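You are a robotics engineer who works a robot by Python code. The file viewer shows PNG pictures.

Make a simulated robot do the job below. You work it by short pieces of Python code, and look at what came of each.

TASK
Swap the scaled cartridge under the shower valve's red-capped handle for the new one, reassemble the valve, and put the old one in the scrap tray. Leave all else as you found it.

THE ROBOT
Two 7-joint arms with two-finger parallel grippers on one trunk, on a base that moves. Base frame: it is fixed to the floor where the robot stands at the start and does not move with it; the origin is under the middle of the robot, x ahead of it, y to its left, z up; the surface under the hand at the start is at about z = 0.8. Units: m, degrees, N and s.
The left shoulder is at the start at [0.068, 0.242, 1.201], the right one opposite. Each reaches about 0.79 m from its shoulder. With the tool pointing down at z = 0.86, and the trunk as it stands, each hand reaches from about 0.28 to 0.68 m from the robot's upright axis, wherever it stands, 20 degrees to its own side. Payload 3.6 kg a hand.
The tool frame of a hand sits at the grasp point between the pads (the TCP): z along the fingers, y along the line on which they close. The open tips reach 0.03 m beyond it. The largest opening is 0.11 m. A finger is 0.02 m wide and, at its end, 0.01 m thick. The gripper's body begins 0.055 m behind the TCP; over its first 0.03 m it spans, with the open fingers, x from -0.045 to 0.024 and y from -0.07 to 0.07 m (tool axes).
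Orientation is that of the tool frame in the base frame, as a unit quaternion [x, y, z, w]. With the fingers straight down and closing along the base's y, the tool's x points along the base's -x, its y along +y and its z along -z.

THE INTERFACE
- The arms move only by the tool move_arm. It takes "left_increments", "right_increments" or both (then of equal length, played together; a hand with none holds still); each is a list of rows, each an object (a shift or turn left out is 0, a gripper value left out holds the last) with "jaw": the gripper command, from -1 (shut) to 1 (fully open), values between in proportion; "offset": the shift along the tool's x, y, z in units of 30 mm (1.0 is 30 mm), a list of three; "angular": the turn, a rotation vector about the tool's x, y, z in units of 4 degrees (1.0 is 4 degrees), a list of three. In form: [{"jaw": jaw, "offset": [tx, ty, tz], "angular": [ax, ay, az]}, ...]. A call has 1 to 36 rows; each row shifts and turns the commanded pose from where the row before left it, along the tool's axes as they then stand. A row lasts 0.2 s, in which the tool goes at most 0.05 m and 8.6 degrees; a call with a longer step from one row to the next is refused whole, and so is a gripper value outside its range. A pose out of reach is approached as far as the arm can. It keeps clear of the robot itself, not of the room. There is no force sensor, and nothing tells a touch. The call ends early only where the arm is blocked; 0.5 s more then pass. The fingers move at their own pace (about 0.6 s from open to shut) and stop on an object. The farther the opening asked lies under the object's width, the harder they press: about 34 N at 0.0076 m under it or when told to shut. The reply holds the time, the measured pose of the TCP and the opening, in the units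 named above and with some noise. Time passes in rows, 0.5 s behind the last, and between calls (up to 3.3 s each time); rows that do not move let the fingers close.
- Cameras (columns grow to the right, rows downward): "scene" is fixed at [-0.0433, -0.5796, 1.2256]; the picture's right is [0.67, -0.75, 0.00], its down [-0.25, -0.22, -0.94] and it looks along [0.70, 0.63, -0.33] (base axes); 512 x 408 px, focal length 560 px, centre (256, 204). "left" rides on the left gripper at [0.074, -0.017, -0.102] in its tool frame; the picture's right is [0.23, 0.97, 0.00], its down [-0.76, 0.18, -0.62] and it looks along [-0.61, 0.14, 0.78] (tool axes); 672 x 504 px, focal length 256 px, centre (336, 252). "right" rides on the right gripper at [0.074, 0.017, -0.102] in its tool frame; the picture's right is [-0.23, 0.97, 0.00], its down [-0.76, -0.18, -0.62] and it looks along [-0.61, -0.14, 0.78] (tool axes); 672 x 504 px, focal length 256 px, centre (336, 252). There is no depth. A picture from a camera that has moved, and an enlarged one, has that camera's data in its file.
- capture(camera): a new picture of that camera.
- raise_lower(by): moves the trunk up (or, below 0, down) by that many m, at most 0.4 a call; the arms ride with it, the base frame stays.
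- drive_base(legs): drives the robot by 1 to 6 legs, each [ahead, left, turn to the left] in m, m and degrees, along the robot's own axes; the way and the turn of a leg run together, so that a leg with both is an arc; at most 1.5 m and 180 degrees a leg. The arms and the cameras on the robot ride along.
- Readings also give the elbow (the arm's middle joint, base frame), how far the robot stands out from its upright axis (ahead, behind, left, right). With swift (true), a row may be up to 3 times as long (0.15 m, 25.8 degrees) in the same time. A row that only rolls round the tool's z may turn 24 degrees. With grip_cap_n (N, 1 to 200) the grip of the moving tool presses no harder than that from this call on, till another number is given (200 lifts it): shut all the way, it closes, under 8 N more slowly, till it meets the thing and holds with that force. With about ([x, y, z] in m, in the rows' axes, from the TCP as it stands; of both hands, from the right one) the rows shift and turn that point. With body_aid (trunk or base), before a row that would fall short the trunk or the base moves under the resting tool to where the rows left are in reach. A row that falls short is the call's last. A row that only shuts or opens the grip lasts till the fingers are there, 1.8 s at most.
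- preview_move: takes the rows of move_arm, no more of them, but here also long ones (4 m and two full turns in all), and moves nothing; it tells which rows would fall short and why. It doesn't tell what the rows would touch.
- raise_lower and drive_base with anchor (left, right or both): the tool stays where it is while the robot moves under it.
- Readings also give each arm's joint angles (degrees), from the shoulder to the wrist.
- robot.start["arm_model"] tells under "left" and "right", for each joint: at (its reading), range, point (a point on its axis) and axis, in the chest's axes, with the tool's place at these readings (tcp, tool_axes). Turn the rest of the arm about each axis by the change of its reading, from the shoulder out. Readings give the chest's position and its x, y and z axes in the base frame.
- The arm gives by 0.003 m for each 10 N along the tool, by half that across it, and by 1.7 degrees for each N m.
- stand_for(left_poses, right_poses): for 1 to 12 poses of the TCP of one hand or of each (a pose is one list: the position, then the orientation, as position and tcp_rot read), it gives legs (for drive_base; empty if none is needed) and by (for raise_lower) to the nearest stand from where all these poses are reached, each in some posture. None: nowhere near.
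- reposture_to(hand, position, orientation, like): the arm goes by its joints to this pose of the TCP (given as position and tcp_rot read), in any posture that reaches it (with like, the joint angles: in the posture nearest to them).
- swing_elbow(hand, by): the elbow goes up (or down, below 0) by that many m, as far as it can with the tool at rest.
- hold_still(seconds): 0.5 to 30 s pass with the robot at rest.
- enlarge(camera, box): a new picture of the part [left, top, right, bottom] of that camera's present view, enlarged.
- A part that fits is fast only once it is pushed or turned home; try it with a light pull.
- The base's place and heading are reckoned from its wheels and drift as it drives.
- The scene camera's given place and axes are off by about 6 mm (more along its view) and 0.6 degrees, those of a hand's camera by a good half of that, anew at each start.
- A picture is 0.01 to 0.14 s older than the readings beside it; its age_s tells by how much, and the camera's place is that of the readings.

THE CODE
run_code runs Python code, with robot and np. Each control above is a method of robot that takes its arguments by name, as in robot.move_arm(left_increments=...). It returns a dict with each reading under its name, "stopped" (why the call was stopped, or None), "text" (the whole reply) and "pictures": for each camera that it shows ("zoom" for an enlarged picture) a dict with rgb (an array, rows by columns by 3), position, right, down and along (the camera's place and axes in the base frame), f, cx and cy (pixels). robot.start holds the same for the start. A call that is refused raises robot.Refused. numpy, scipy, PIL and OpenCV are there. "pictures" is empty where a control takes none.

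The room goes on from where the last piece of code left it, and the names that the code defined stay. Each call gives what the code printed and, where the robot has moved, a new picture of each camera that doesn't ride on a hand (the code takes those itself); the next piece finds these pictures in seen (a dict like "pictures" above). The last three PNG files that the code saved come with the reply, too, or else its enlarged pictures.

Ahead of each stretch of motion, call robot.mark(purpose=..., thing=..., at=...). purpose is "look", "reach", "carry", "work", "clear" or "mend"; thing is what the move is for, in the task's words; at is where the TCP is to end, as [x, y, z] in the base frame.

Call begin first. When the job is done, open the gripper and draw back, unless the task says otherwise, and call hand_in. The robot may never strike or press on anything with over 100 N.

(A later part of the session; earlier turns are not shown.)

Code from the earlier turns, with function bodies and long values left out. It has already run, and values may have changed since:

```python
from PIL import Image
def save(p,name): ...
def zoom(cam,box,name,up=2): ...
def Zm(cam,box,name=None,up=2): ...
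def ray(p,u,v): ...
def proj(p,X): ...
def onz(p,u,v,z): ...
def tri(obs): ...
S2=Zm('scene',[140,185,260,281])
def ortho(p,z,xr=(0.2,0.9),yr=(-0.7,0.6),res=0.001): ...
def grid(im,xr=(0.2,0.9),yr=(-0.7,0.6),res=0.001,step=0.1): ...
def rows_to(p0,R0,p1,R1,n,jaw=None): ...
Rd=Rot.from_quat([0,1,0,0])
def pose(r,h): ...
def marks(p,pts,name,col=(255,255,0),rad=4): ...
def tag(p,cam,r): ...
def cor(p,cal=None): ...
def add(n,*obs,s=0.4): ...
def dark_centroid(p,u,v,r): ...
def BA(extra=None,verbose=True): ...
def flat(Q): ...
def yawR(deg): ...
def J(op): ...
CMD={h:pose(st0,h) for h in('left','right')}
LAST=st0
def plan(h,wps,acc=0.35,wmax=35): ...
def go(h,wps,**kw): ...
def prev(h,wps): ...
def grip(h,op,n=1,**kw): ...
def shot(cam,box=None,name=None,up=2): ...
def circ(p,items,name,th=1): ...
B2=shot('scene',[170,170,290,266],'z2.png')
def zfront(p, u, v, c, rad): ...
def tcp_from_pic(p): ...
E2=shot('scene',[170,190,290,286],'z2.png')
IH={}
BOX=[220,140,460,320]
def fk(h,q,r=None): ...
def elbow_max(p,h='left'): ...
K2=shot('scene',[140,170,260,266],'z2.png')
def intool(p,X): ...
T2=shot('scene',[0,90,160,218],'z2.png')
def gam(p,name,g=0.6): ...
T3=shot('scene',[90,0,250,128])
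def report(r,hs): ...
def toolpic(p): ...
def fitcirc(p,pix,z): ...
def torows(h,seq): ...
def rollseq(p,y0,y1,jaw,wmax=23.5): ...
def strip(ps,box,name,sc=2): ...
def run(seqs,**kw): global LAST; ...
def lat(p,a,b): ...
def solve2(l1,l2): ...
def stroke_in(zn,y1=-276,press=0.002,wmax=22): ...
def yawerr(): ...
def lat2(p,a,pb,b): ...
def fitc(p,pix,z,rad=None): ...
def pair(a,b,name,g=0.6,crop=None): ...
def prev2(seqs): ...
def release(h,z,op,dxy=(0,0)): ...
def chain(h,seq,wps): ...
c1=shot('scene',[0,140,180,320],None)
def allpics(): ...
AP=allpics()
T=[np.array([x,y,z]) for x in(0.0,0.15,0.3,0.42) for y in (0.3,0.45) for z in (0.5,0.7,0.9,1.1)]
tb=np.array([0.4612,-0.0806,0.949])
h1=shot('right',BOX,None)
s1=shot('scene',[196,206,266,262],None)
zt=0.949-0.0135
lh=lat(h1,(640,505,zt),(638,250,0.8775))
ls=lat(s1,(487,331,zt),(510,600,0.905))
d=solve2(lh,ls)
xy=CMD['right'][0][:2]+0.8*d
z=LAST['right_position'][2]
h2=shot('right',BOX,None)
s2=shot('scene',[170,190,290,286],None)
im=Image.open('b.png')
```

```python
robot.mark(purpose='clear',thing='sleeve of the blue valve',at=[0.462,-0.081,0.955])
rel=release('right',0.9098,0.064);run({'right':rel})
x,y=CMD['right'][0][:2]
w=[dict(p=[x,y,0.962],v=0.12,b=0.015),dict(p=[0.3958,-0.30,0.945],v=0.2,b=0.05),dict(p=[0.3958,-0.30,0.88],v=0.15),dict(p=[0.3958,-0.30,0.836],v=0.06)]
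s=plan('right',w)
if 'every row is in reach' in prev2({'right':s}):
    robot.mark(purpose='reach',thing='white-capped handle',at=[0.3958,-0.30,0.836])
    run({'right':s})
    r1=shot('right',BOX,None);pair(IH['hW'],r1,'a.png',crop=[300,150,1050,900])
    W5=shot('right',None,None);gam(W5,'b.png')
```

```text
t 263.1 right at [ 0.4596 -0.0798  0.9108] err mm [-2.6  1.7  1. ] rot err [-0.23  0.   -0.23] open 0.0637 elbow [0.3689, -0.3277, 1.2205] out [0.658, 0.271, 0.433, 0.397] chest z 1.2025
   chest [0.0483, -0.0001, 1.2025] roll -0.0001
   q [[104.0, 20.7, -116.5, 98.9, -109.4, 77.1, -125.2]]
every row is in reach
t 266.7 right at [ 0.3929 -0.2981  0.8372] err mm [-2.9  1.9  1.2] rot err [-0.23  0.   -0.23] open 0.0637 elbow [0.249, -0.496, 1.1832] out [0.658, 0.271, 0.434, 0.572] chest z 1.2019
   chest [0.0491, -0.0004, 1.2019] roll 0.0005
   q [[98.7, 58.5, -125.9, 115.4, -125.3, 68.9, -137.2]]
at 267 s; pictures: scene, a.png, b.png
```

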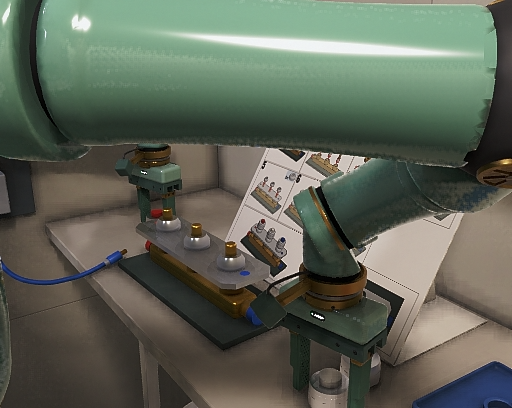

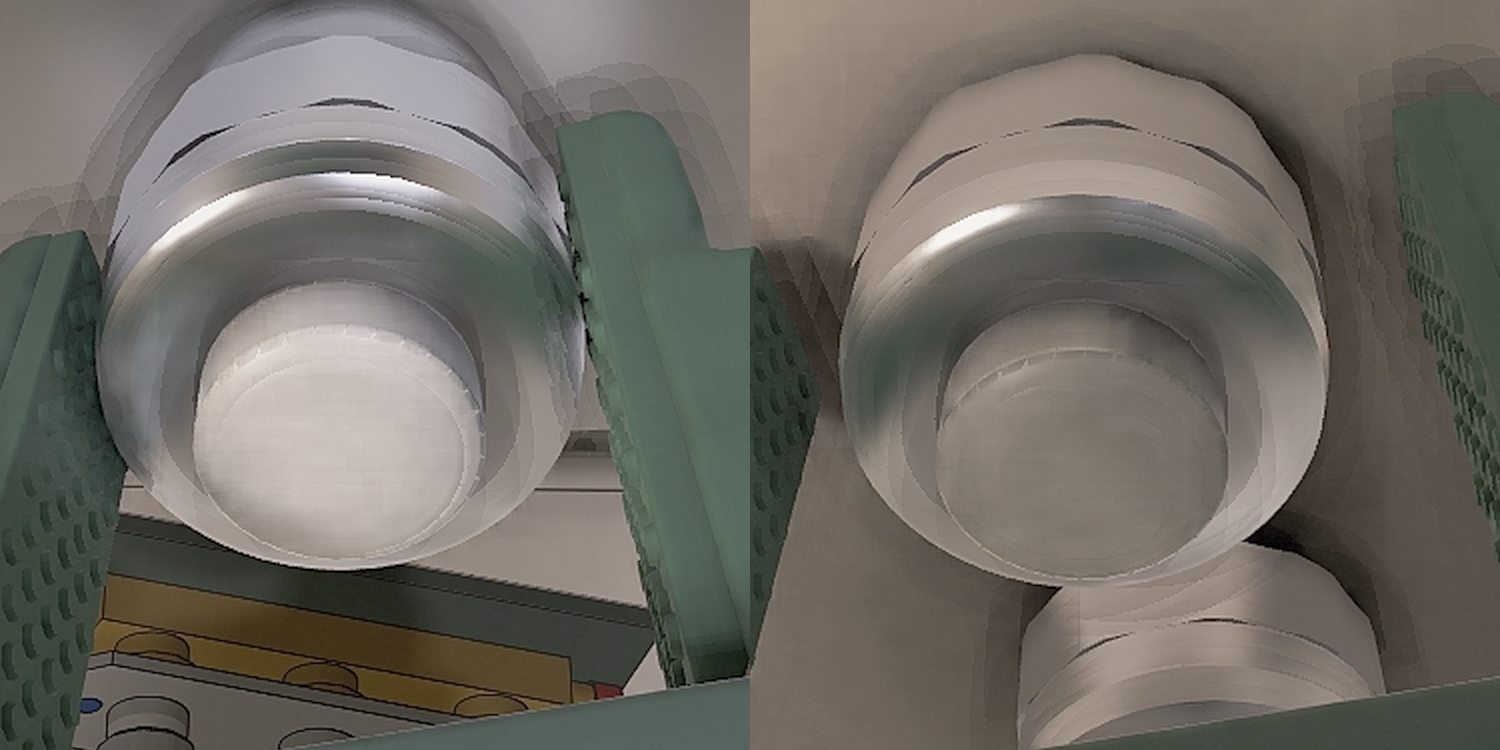

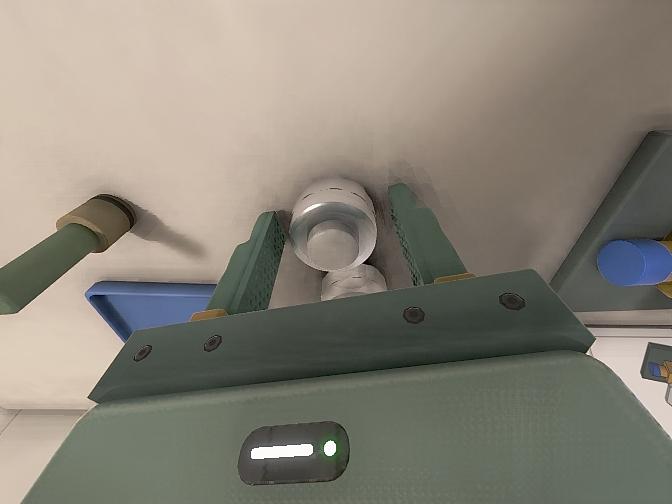

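```python
p=CMD['right'][0]+[0.002,-0.0005,0]
robot.mark(purpose='reach',thing='white-capped handle',at=list(p))
run({'right':[(p,Rd,J(0.056)),(p,Rd,-1.0),(p,Rd,-1.0)]})
r1=shot('right',BOX,None);pair(IH['hW'],r1,'a.png',crop=[300,150,1050,900])
```

```text
t 267.6 right at [ 0.394  -0.2982  0.8366] err mm [-3.8  2.3  0.6] rot err [-0.23  0.11 -0.23] open 0.047 elbow [0.249, -0.496, 1.1832] out [0.658, 0.271, 0.434, 0.571] chest z 1.2019
   chest [0.049, -0.0002, 1.2019] roll 0.0004
   q [[98.8, 58.4, -125.8, 114.9, -124.8, 68.9, -137.8]]
at 268 s; pictures: scene, a.png
```

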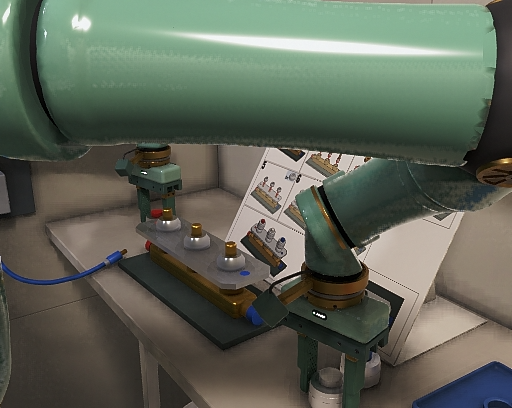

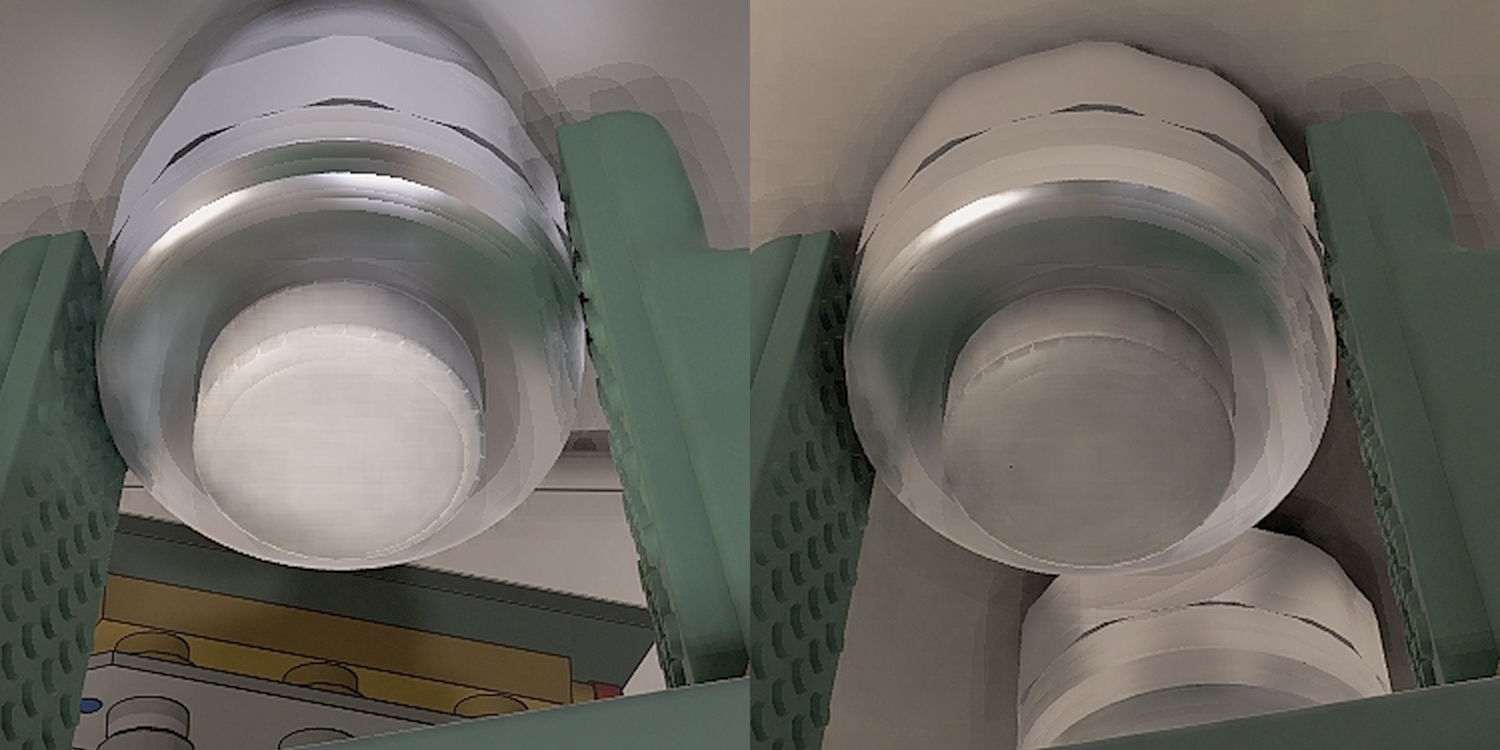

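```python
th=np.array([0.4772,0.0076,0.9525])
x,y=CMD['right'][0][:2]
w=[dict(p=[x,y,0.972],v=0.15,b=0.05),dict(p=[*th[:2],0.972],v=0.2,b=0.015),dict(p=th,v=0.05)]
s=plan('right',w)
if 'every row is in reach' in prev2({'right':s}):
    robot.mark(purpose='carry',thing='white-capped handle',at=[*th[:2],0.932])
    run({'right':s})
    h1=shot('right',BOX,None);gam(h1,'a.png')
    s1=shot('scene',[162,192,232,248],None);gam(s1,'b.png')
```

```text
every row is in reach
t 271.1 right at [0.4755 0.0096 0.9523] err mm [-1.7  2.  -0.2] rot err [-0.11  0.11 -0.23] open 0.047 elbow [0.3797, -0.2531, 1.218] out [0.658, 0.271, 0.434, 0.319] chest z 1.2018
   chest [0.0492, -0.0002, 1.2018] roll 0.0004
   q [[103.3, 7.1, -107.6, 85.1, -108.4, 87.9, -129.4]]
at 271 s; pictures: scene, a.png, b.png
```

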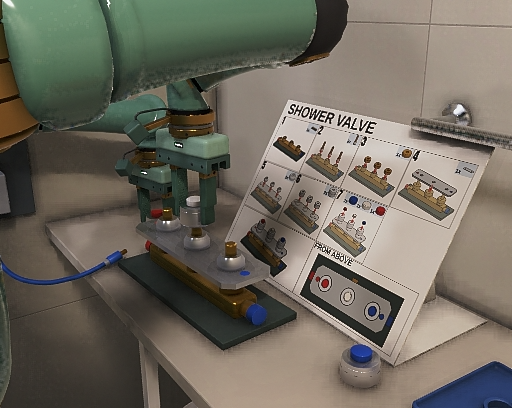

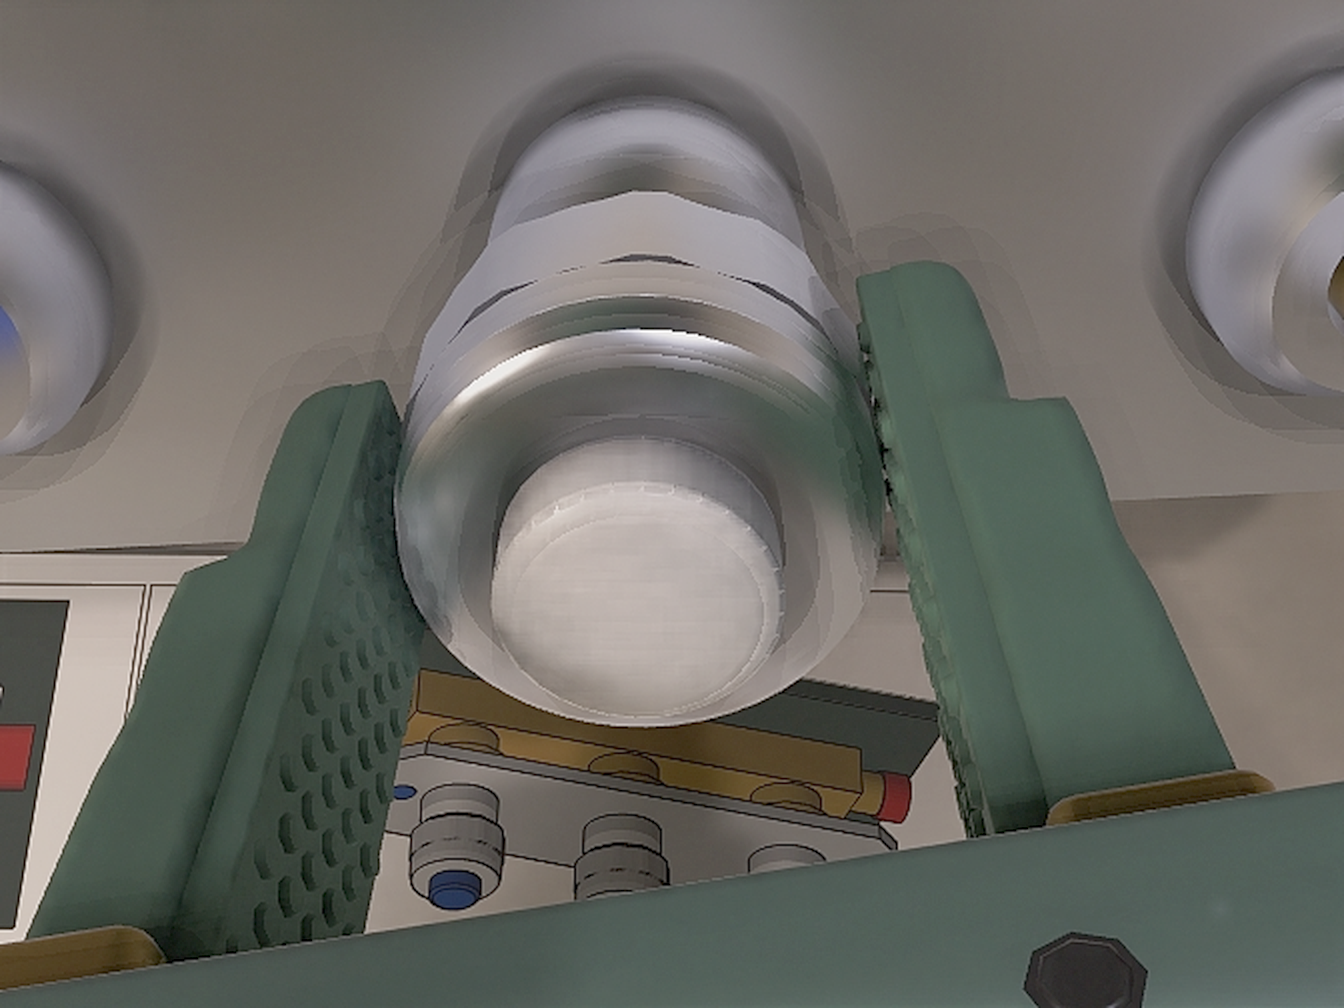

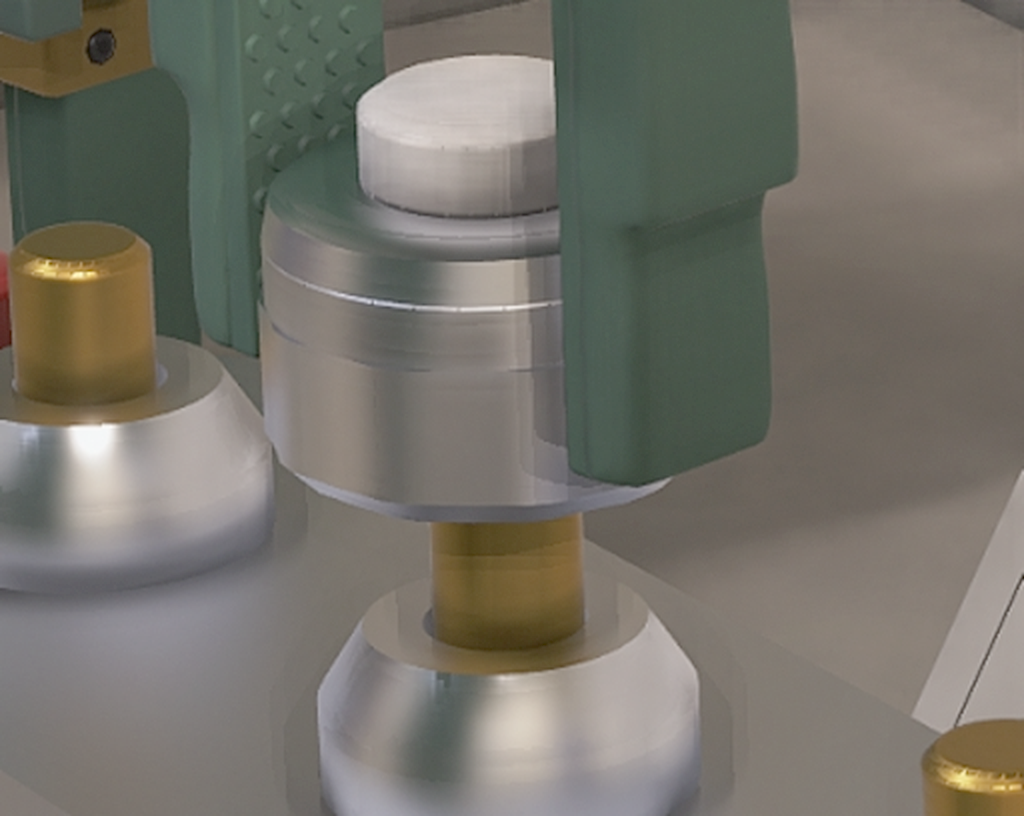

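```python
im=np.asarray(S2['rgb']).astype(float)[150:620,250:750];Image.fromarray((255*(im/255)**0.6).astype(np.uint8)).resize((1500,1410),Image.LANCZOS).save('a.png')
def side(p,u,v,c):
    # signed horizontal distance (mm) of the vertical axis c from the ray through (u,v); + means the axis lies to the right
    o,d=ray(cor(p),u,v);d=d[:2]/np.linalg.norm(d[:2]);n=np.array([d[1],-d[0]]);return 1e3*n@(np.array(c)-o[:2])
cW=[0.4790,0.0087]
print('stem',side(s1,431,560,cW),side(s1,583,560,cW),'cap left',side(s1,357,135,cW),'handle left',side(s1,260,300,cW),side(s1,264,400,cW),'sleeve',side(s1,319,730,cW),side(s1,700,730,cW))
```

```text
stem 8.536977788635062 -7.402631897437141 cap left 14.178230917800999 handle left 24.972201188990162 25.09308364227348 sleeve 21.116913103911166 -19.12425206199466
at 271 s; pictures: a.png
```

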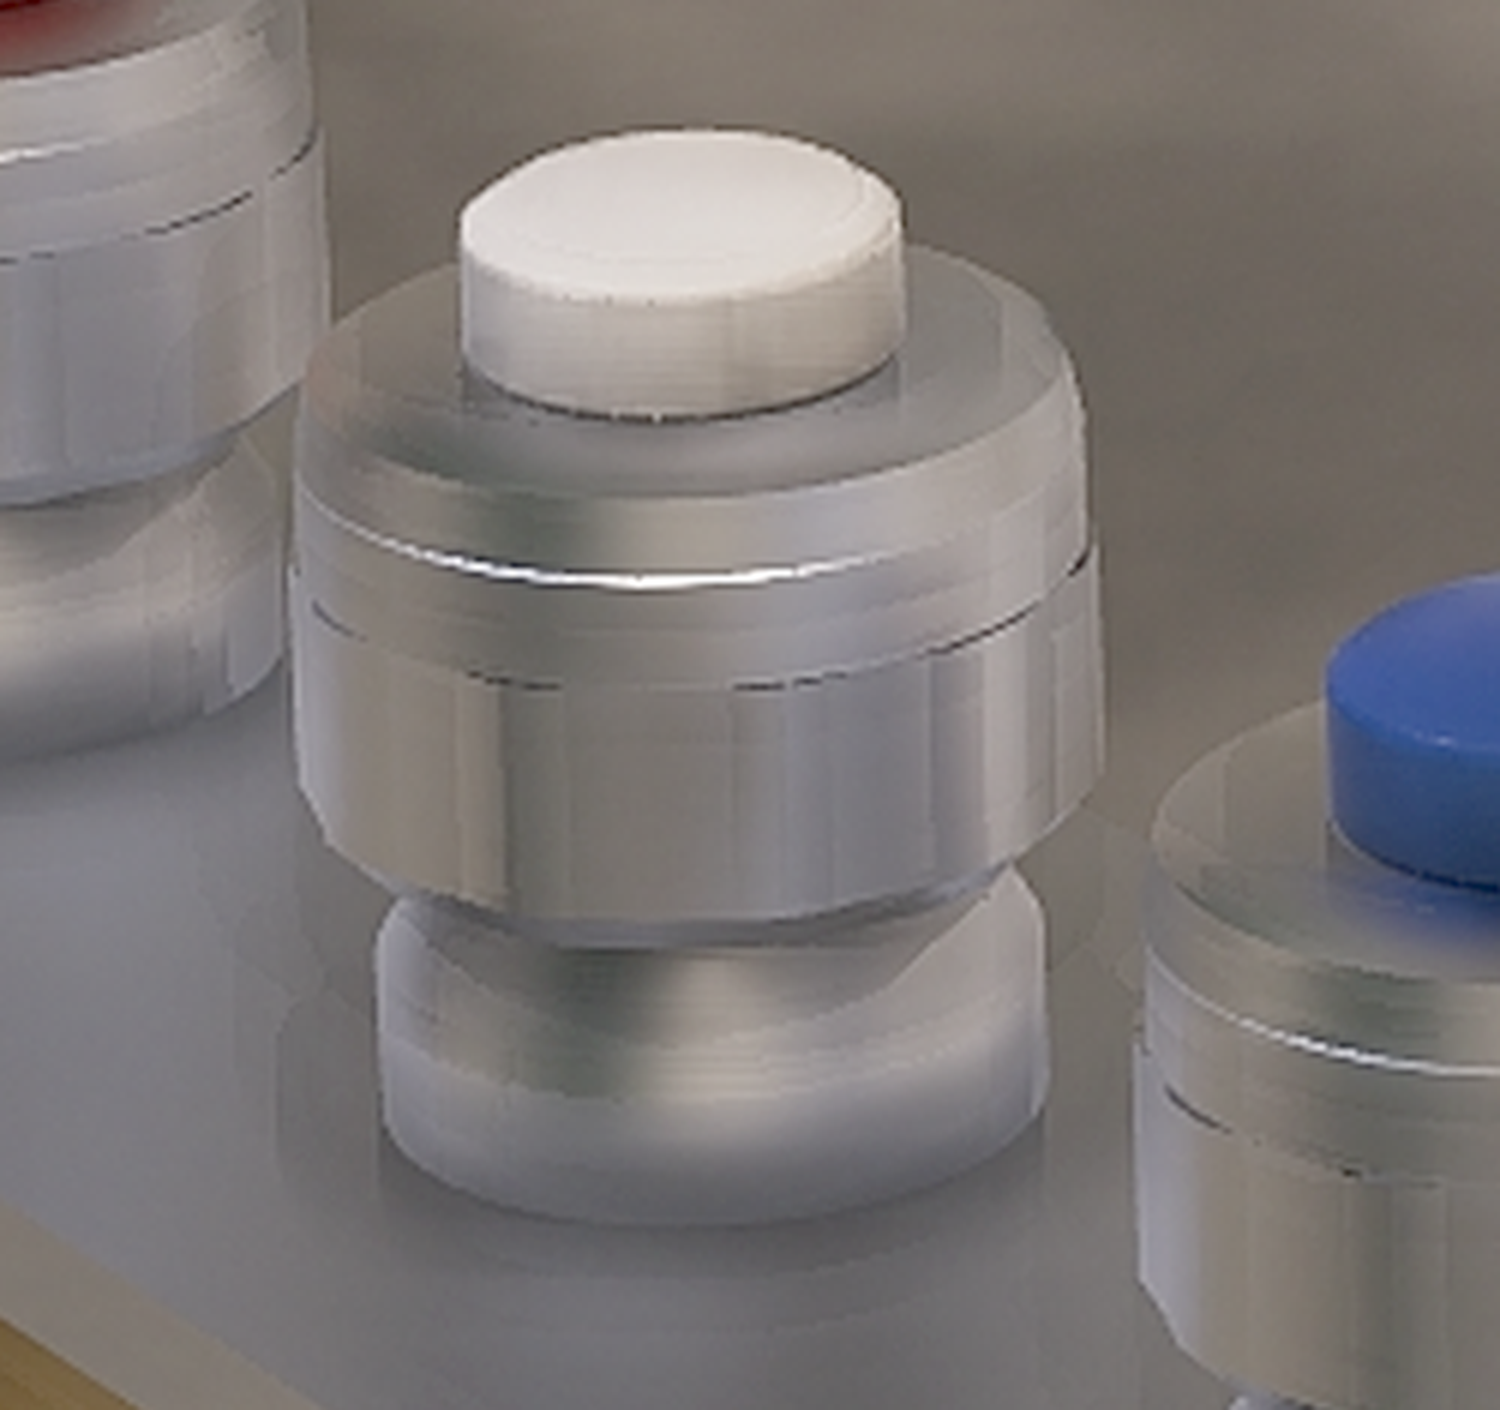

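```python
ref=[side(S2,403.3,240,cW),side(S2,551.7,240,cW),side(S2,347.3,350,cW),side(S2,616.7,350,cW),side(S2,376.3,490,cW),side(S2,598.7,490,cW)];print(ref)
off=np.mean([14.18-ref[0],24.97-ref[2]])*1e-3   # + : handle must go to the right in the scene picture
def nscene(c):
    d=np.array(c)-cor(s1)['position'][:2];d/=np.linalg.norm(d);return np.array([-d[1],d[0]])
ls=(nscene(cW),-off,np.zeros(2))
zt=0.9523+0.0005
lh=lat(h1,(638,602,zt),(646,232,0.884))
d=solve2(lh,ls)
```

```text
[np.float64(13.73684392832986), np.float64(-12.64506703964829), np.float64(24.63427859319496), np.float64(-23.642493537283926), np.float64(20.717060455450998), np.float64(-19.569121383896285)]
lat 0.33 -0.39 full [-4.3428  1.4349] [0. 0.] => shift mm [0.6736 0.1715]
at 271 s; pictures: none, as the robot has not moved
```

```python
xy=CMD['right'][0][:2]+[0.0004,-0.0001]
robot.mark(purpose='carry',thing='white-capped handle',at=[*xy,0.9335])
go('right',[dict(p=[*xy,0.9295],v=0.02)])
h2=shot('right',BOX,None);pair(IH['hW'],h2,'a.png',crop=[300,100,1050,850])
s2=shot('scene',[140,170,260,266],None);pair(K2,s2,'b.png',crop=[250,250,750,700])
im=Image.open('b.png');im.resize((im.width*3//2,im.height*3//2),Image.LANCZOS).save('b.png')
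```

```text
t 272.7 right at [0.4756 0.0094 0.9336] err mm [-2.   1.9  4.1] rot err [-0.23  0.11 -0.23] open 0.047 elbow [0.3803, -0.2501, 1.2071] out [0.658, 0.271, 0.434, 0.317] chest z 1.2015
   chest [0.0485, -0.0005, 1.2015] roll 0.0003
   q [[101.2, 6.5, -108.6, 83.8, -109.4, 86.1, -129.0]]
at 273 s; pictures: scene, a.png, b.png
```

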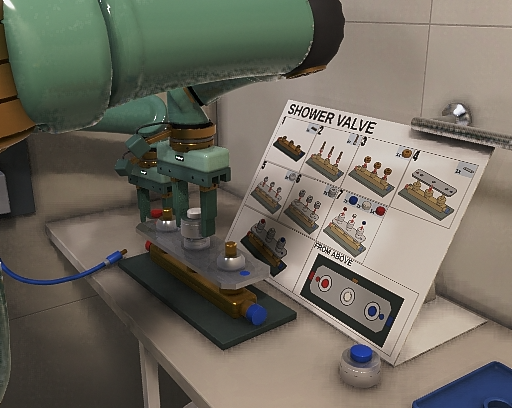

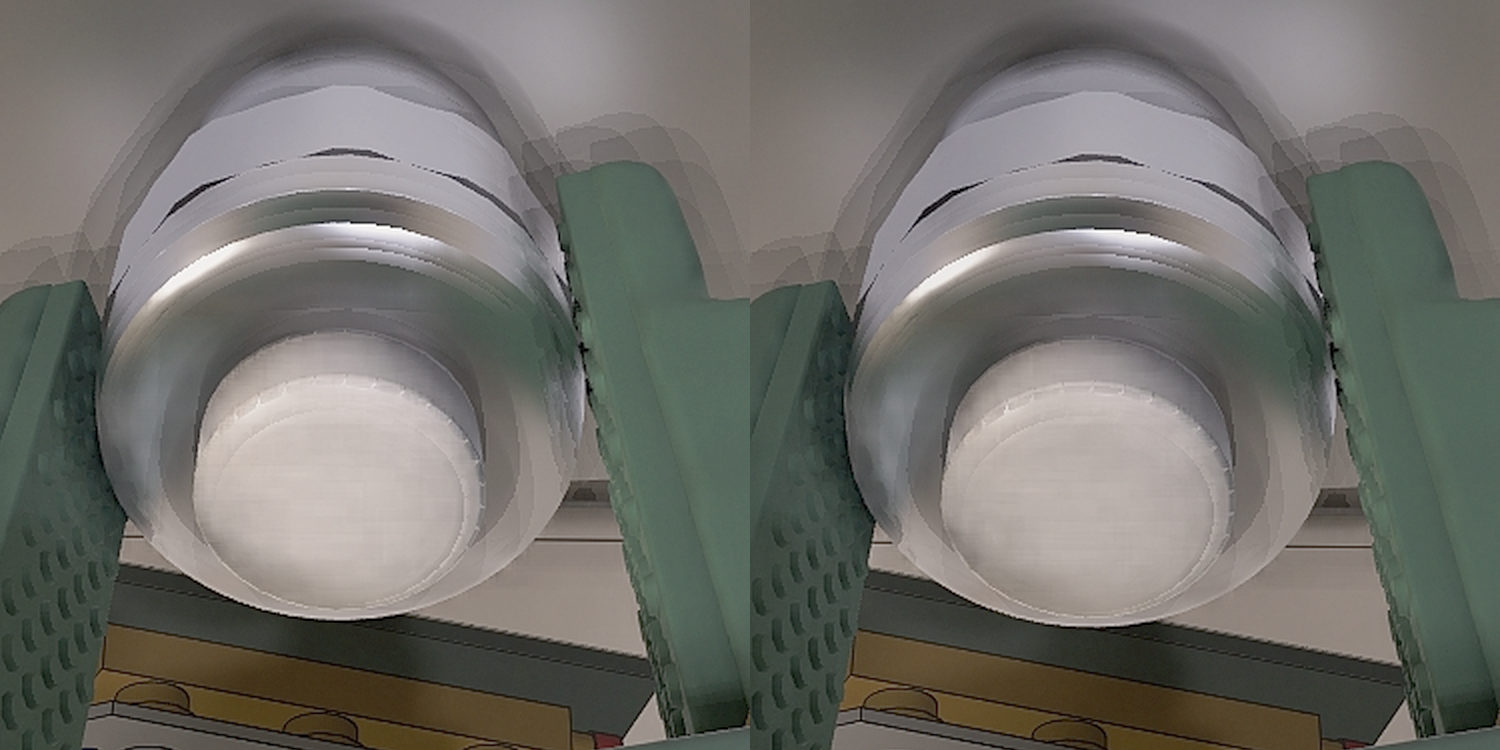

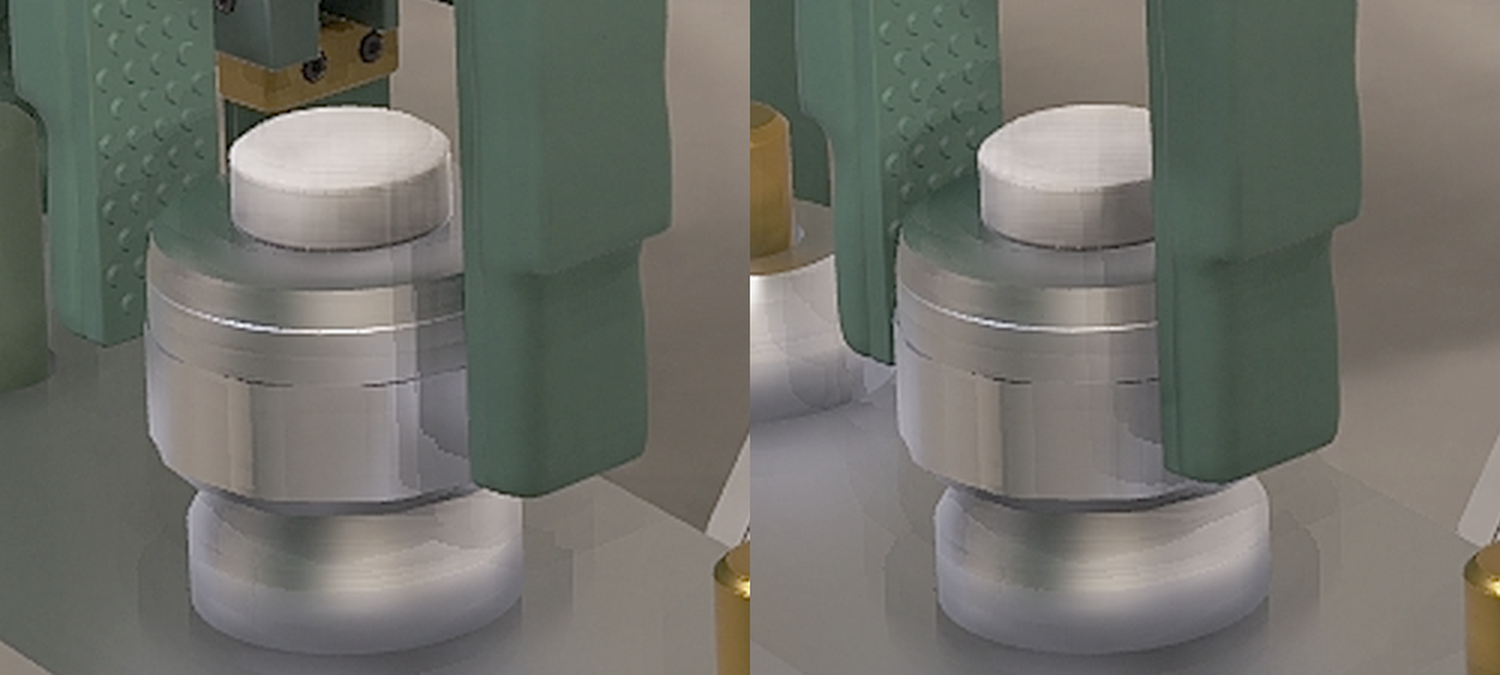

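```python
robot.mark(purpose='clear',thing='white-capped handle',at=[0.477,0.0075,0.98])
rel=release('right',0.9325,0.064);run({'right':rel})
x,y=CMD['right'][0][:2]
pb=np.array([0.4615,-0.3012,0.8345])
w=[dict(p=[x,y,0.985],v=0.12,b=0.012),dict(p=[*pb[:2],0.955],v=0.2,b=0.05),dict(p=[*pb[:2],0.88],v=0.15),dict(p=pb,v=0.06)]
s=plan('right',w)
if 'every row is in reach' in prev2({'right':s}):
    robot.mark(purpose='reach',thing='blue-capped handle',at=list(pb))
    run({'right':s})
    r1=shot('right',BOX,None);pair(IH['hB'],r1,'a.png',crop=[300,150,1050,900])
    W6=shot('right',None,None);gam(W6,'b.png')
```

```text
t 273.7 right at [0.4761 0.0093 0.9331] err mm [-1.5  1.8  0.6] rot err [-0.11  0.11 -0.23] open 0.064 elbow [0.3803, -0.2501, 1.2071] out [0.658, 0.271, 0.434, 0.317] chest z 1.2002
   chest [0.0488, -0.0013, 1.2002] roll 0.0003
   q [[101.2, 6.6, -108.6, 83.9, -109.4, 86.1, -129.0]]
every row is in reach
t 277.8 right at [ 0.4593 -0.3005  0.8355] err mm [-2.2  0.7  1. ] rot err [-0.11  0.23 -0.23] open 0.064 elbow [0.2808, -0.4683, 1.1798] out [0.658, 0.271, 0.434, 0.547] chest z 1.2002
   chest [0.0488, -0.0014, 1.2002] roll 0.0003
   q [[96.3, 51.4, -120.8, 99.9, -116.3, 69.3, -148.2]]
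at 278 s; pictures: scene, a.png, b.png
```

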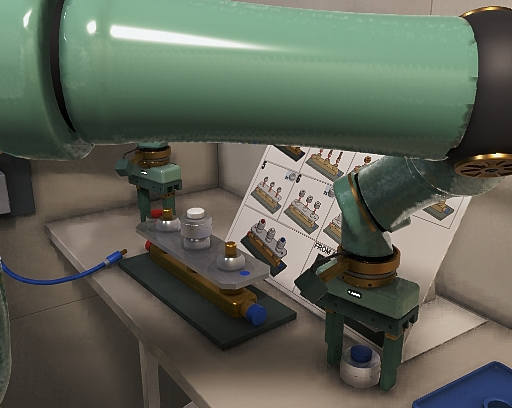

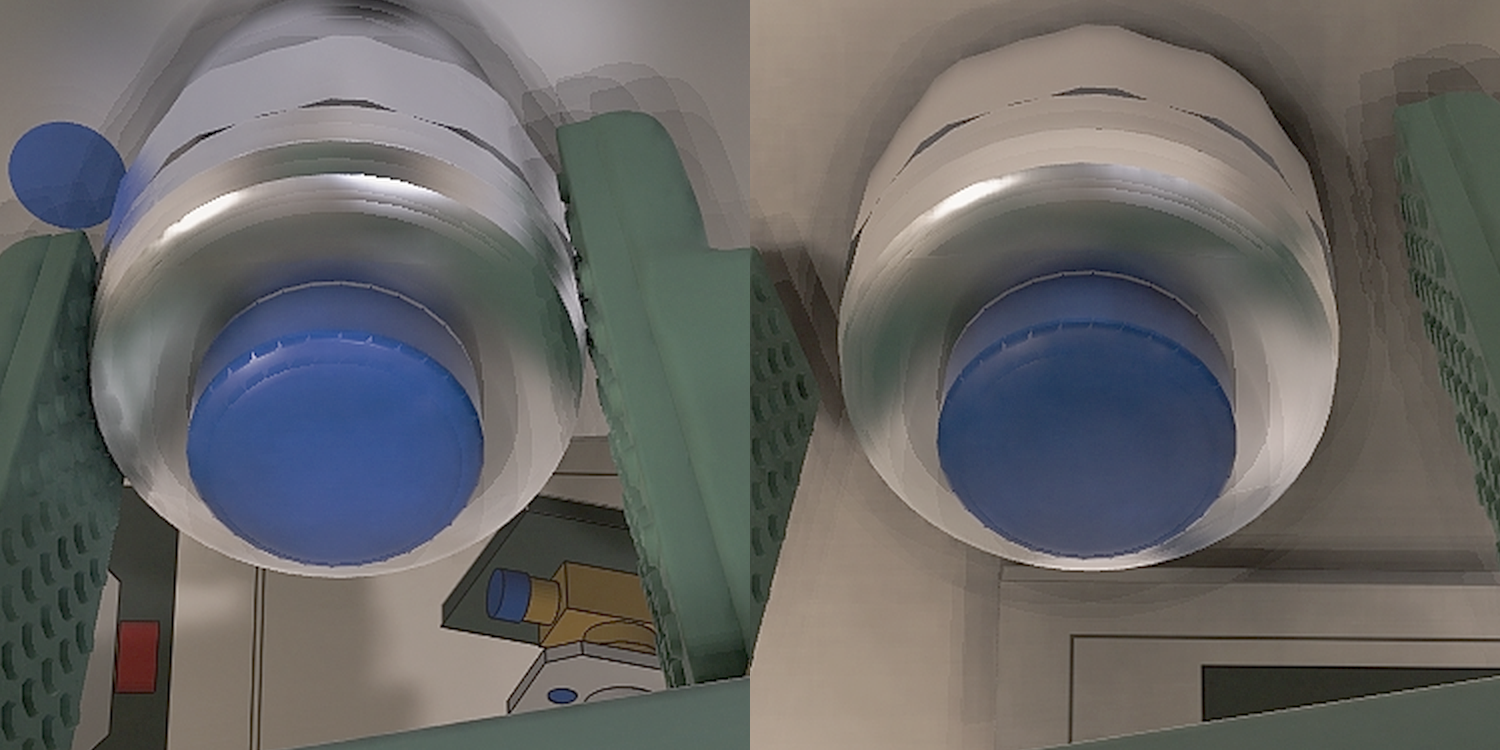

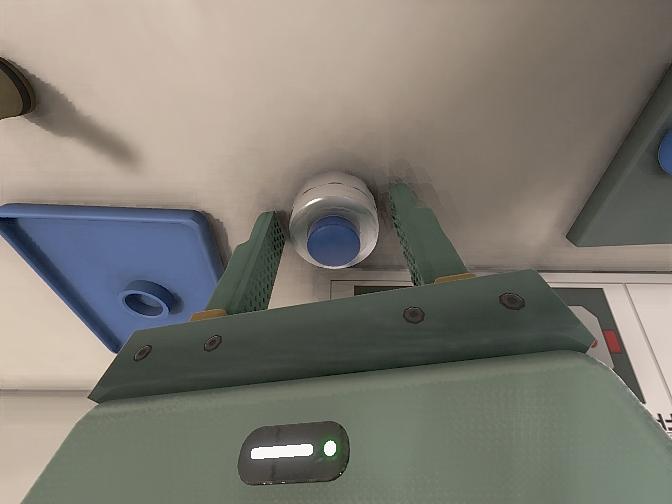

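```python
grip('right',0.0)
th=np.array([0.4640,-0.0806,0.9515])
x,y=CMD['right'][0][:2]
w=[dict(p=[x,y,0.97],v=0.15,b=0.05),dict(p=[*th[:2],0.97],v=0.2,b=0.015),dict(p=th,v=0.05)]
s=plan('right',w)
if 'every row is in reach' in prev2({'right':s}):
    robot.mark(purpose='carry',thing='blue-capped handle',at=[*th[:2],0.932])
    run({'right':s})
    h1=shot('right',BOX,None);gam(h1,'a.png')
    s1=shot('scene',[196,210,266,266],None);gam(s1,'b.png')
    im=np.asarray(S2['rgb']).astype(float)[300:780,580:980];Image.fromarray((255*(im/255)**0.6).astype(np.uint8)).resize((800,960),Image.LANCZOS).save('c.png')
```

```text
t 278.8 right at [ 0.4598 -0.3008  0.8354] err mm [-1.7  0.4  0.9] rot err [-0.11  0.23 -0.23] open 0.0473 elbow [0.2808, -0.4683, 1.1798] out [0.658, 0.271, 0.434, 0.547] chest z 1.2002
   chest [0.0488, -0.0014, 1.2002] roll 0.0004
   q [[96.2, 51.4, -120.7, 99.7, -116.1, 69.3, -148.4]]
every row is in reach
t 282.0 right at [ 0.4627 -0.0785  0.9518] err mm [-1.3  2.1  0.3] rot err [-0.11  0.   -0.23] open 0.0473 elbow [0.3634, -0.3375, 1.2272] out [0.658, 0.271, 0.434, 0.405] chest z 1.2002
   chest [0.0489, -0.0014, 1.2002] roll 0.0003
   q [[104.8, 22.9, -109.3, 100.2, -111.5, 86.4, -129.4]]
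at 282 s; pictures: scene, a.png, b.png, c.png
```

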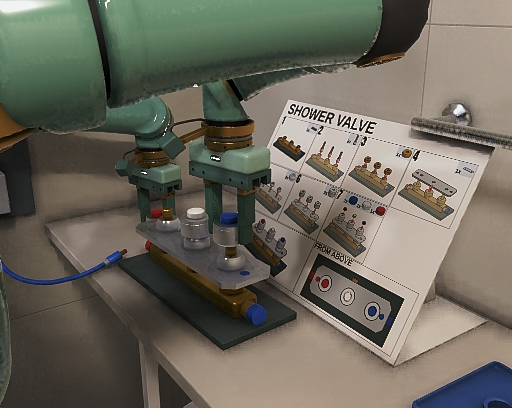

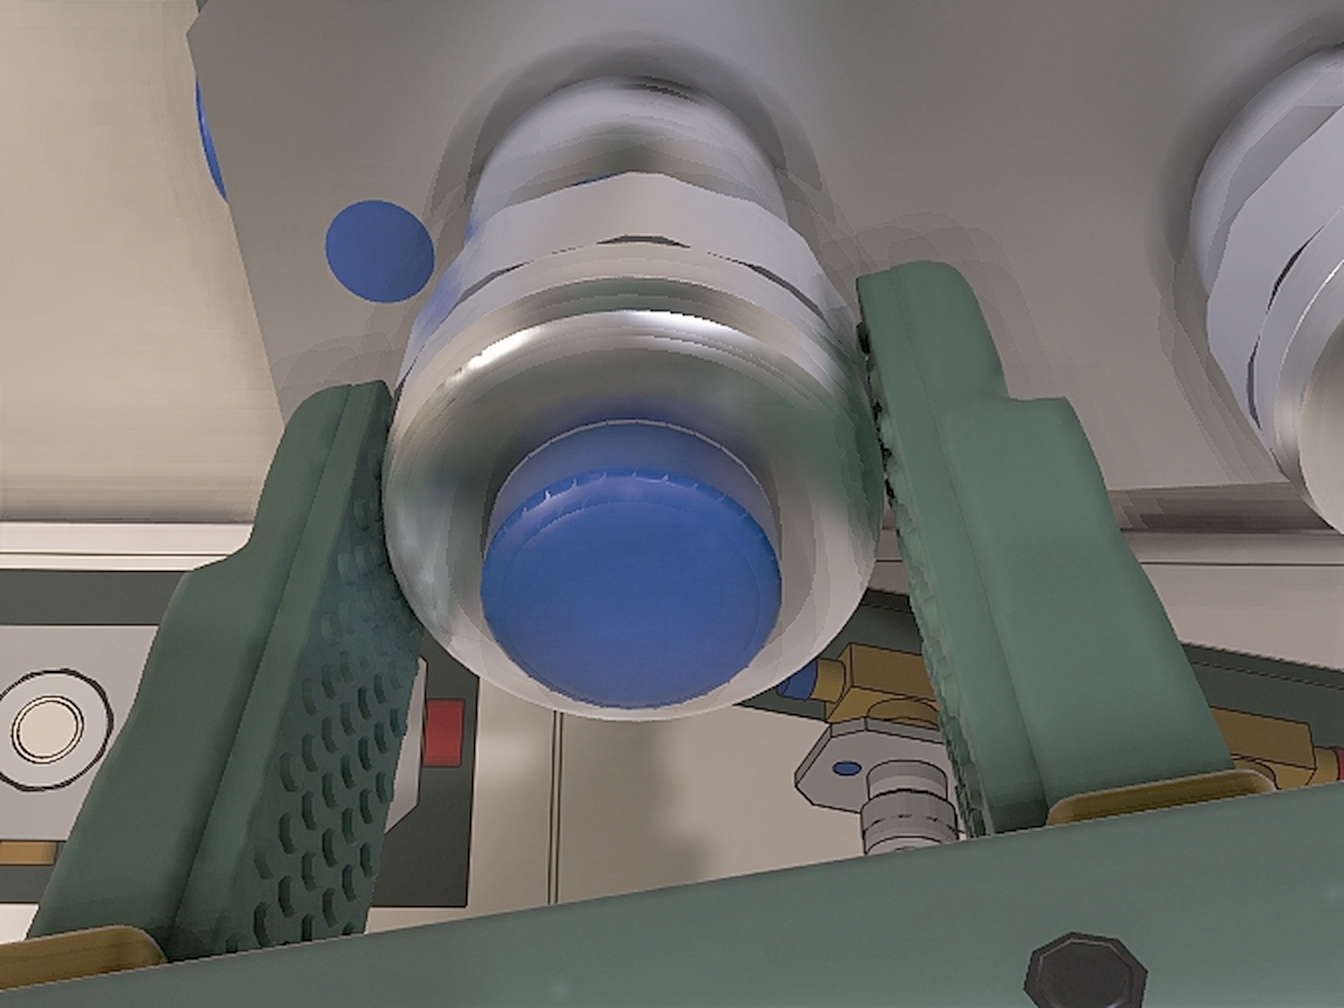

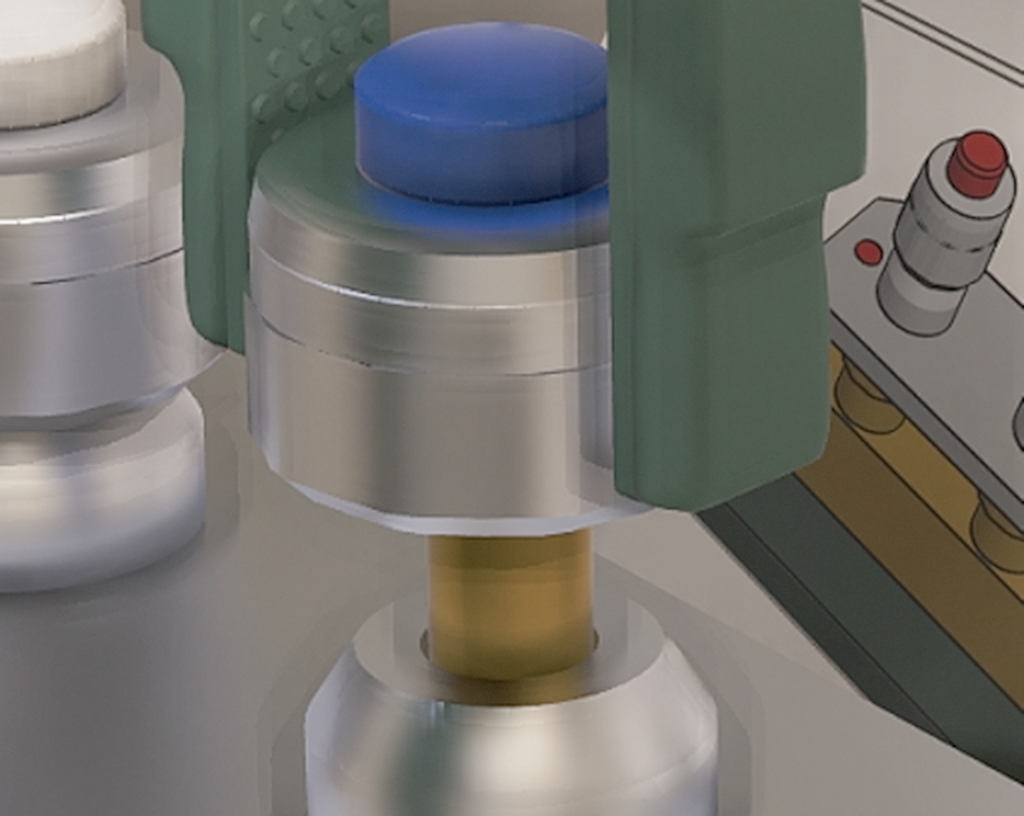

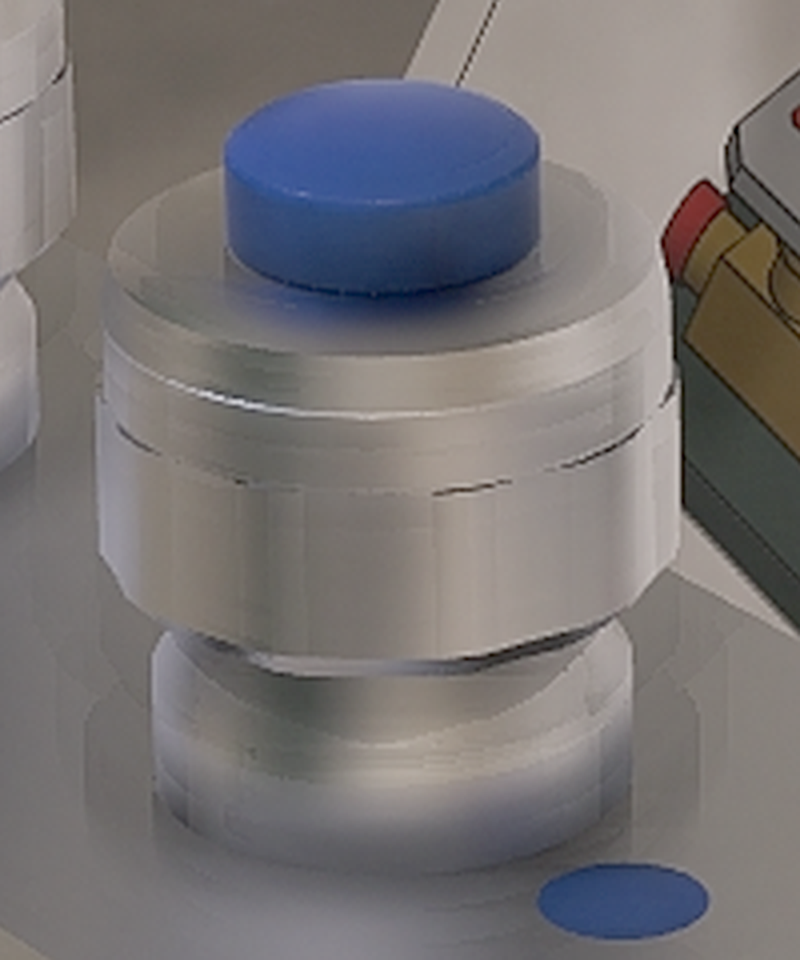

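```python
cB=[0.4633,-0.0798]
off=np.mean([side(s1,355.5,120,cB)-side(S2,692,395,cB),side(s1,246,330,cB)-side(S2,628.5,525,cB)])*1e-3
ls=(nscene(cB),-off,np.zeros(2))
lh=lat(h1,(632,590,0.9518+0.002),(628.5,218,0.884))
d=solve2(lh,ls)
if np.linalg.norm(d)<0.0025:
    xy=CMD['right'][0][:2]+0.7*d
    robot.mark(purpose='carry',thing='blue-capped handle',at=[*xy,0.9325])
    go('right',[dict(p=[*xy,0.949],v=0.012,b=0.001),dict(p=[*xy,0.928],v=0.02)])
    h2=shot('right',BOX,None);pair(IH['hB'],h2,'a.png',crop=[300,100,1050,850])
    s2=shot('scene',[170,180,290,276],None);print(s2['cx'],s2['cy']);pair(B2,s2,'b.png',crop=[250,250,750,700])
    im=Image.open('b.png');im.resize((im.width*3//2,im.height*3//2),Image.LANCZOS).save('b.png')
```

```text
lat -1.2 -0.76 full [-3.6916 -0.2254] [0. 0.] => shift mm [-0.1357 -1.2064]
t 283.7 right at [ 0.4628 -0.08    0.9299] err mm [-1.1  1.4  1.9] rot err [ 0.   -0.23 -0.23] open 0.0473 elbow [0.3657, -0.3367, 1.2159] out [0.658, 0.271, 0.434, 0.405] chest z 1.2004
   chest [0.0485, -0.0012, 1.2004] roll 0.0002
   q [[102.6, 22.7, -110.3, 99.5, -112.9, 84.4, -128.5]]
733.0 204.0
at 284 s; pictures: scene, a.png, b.png
```

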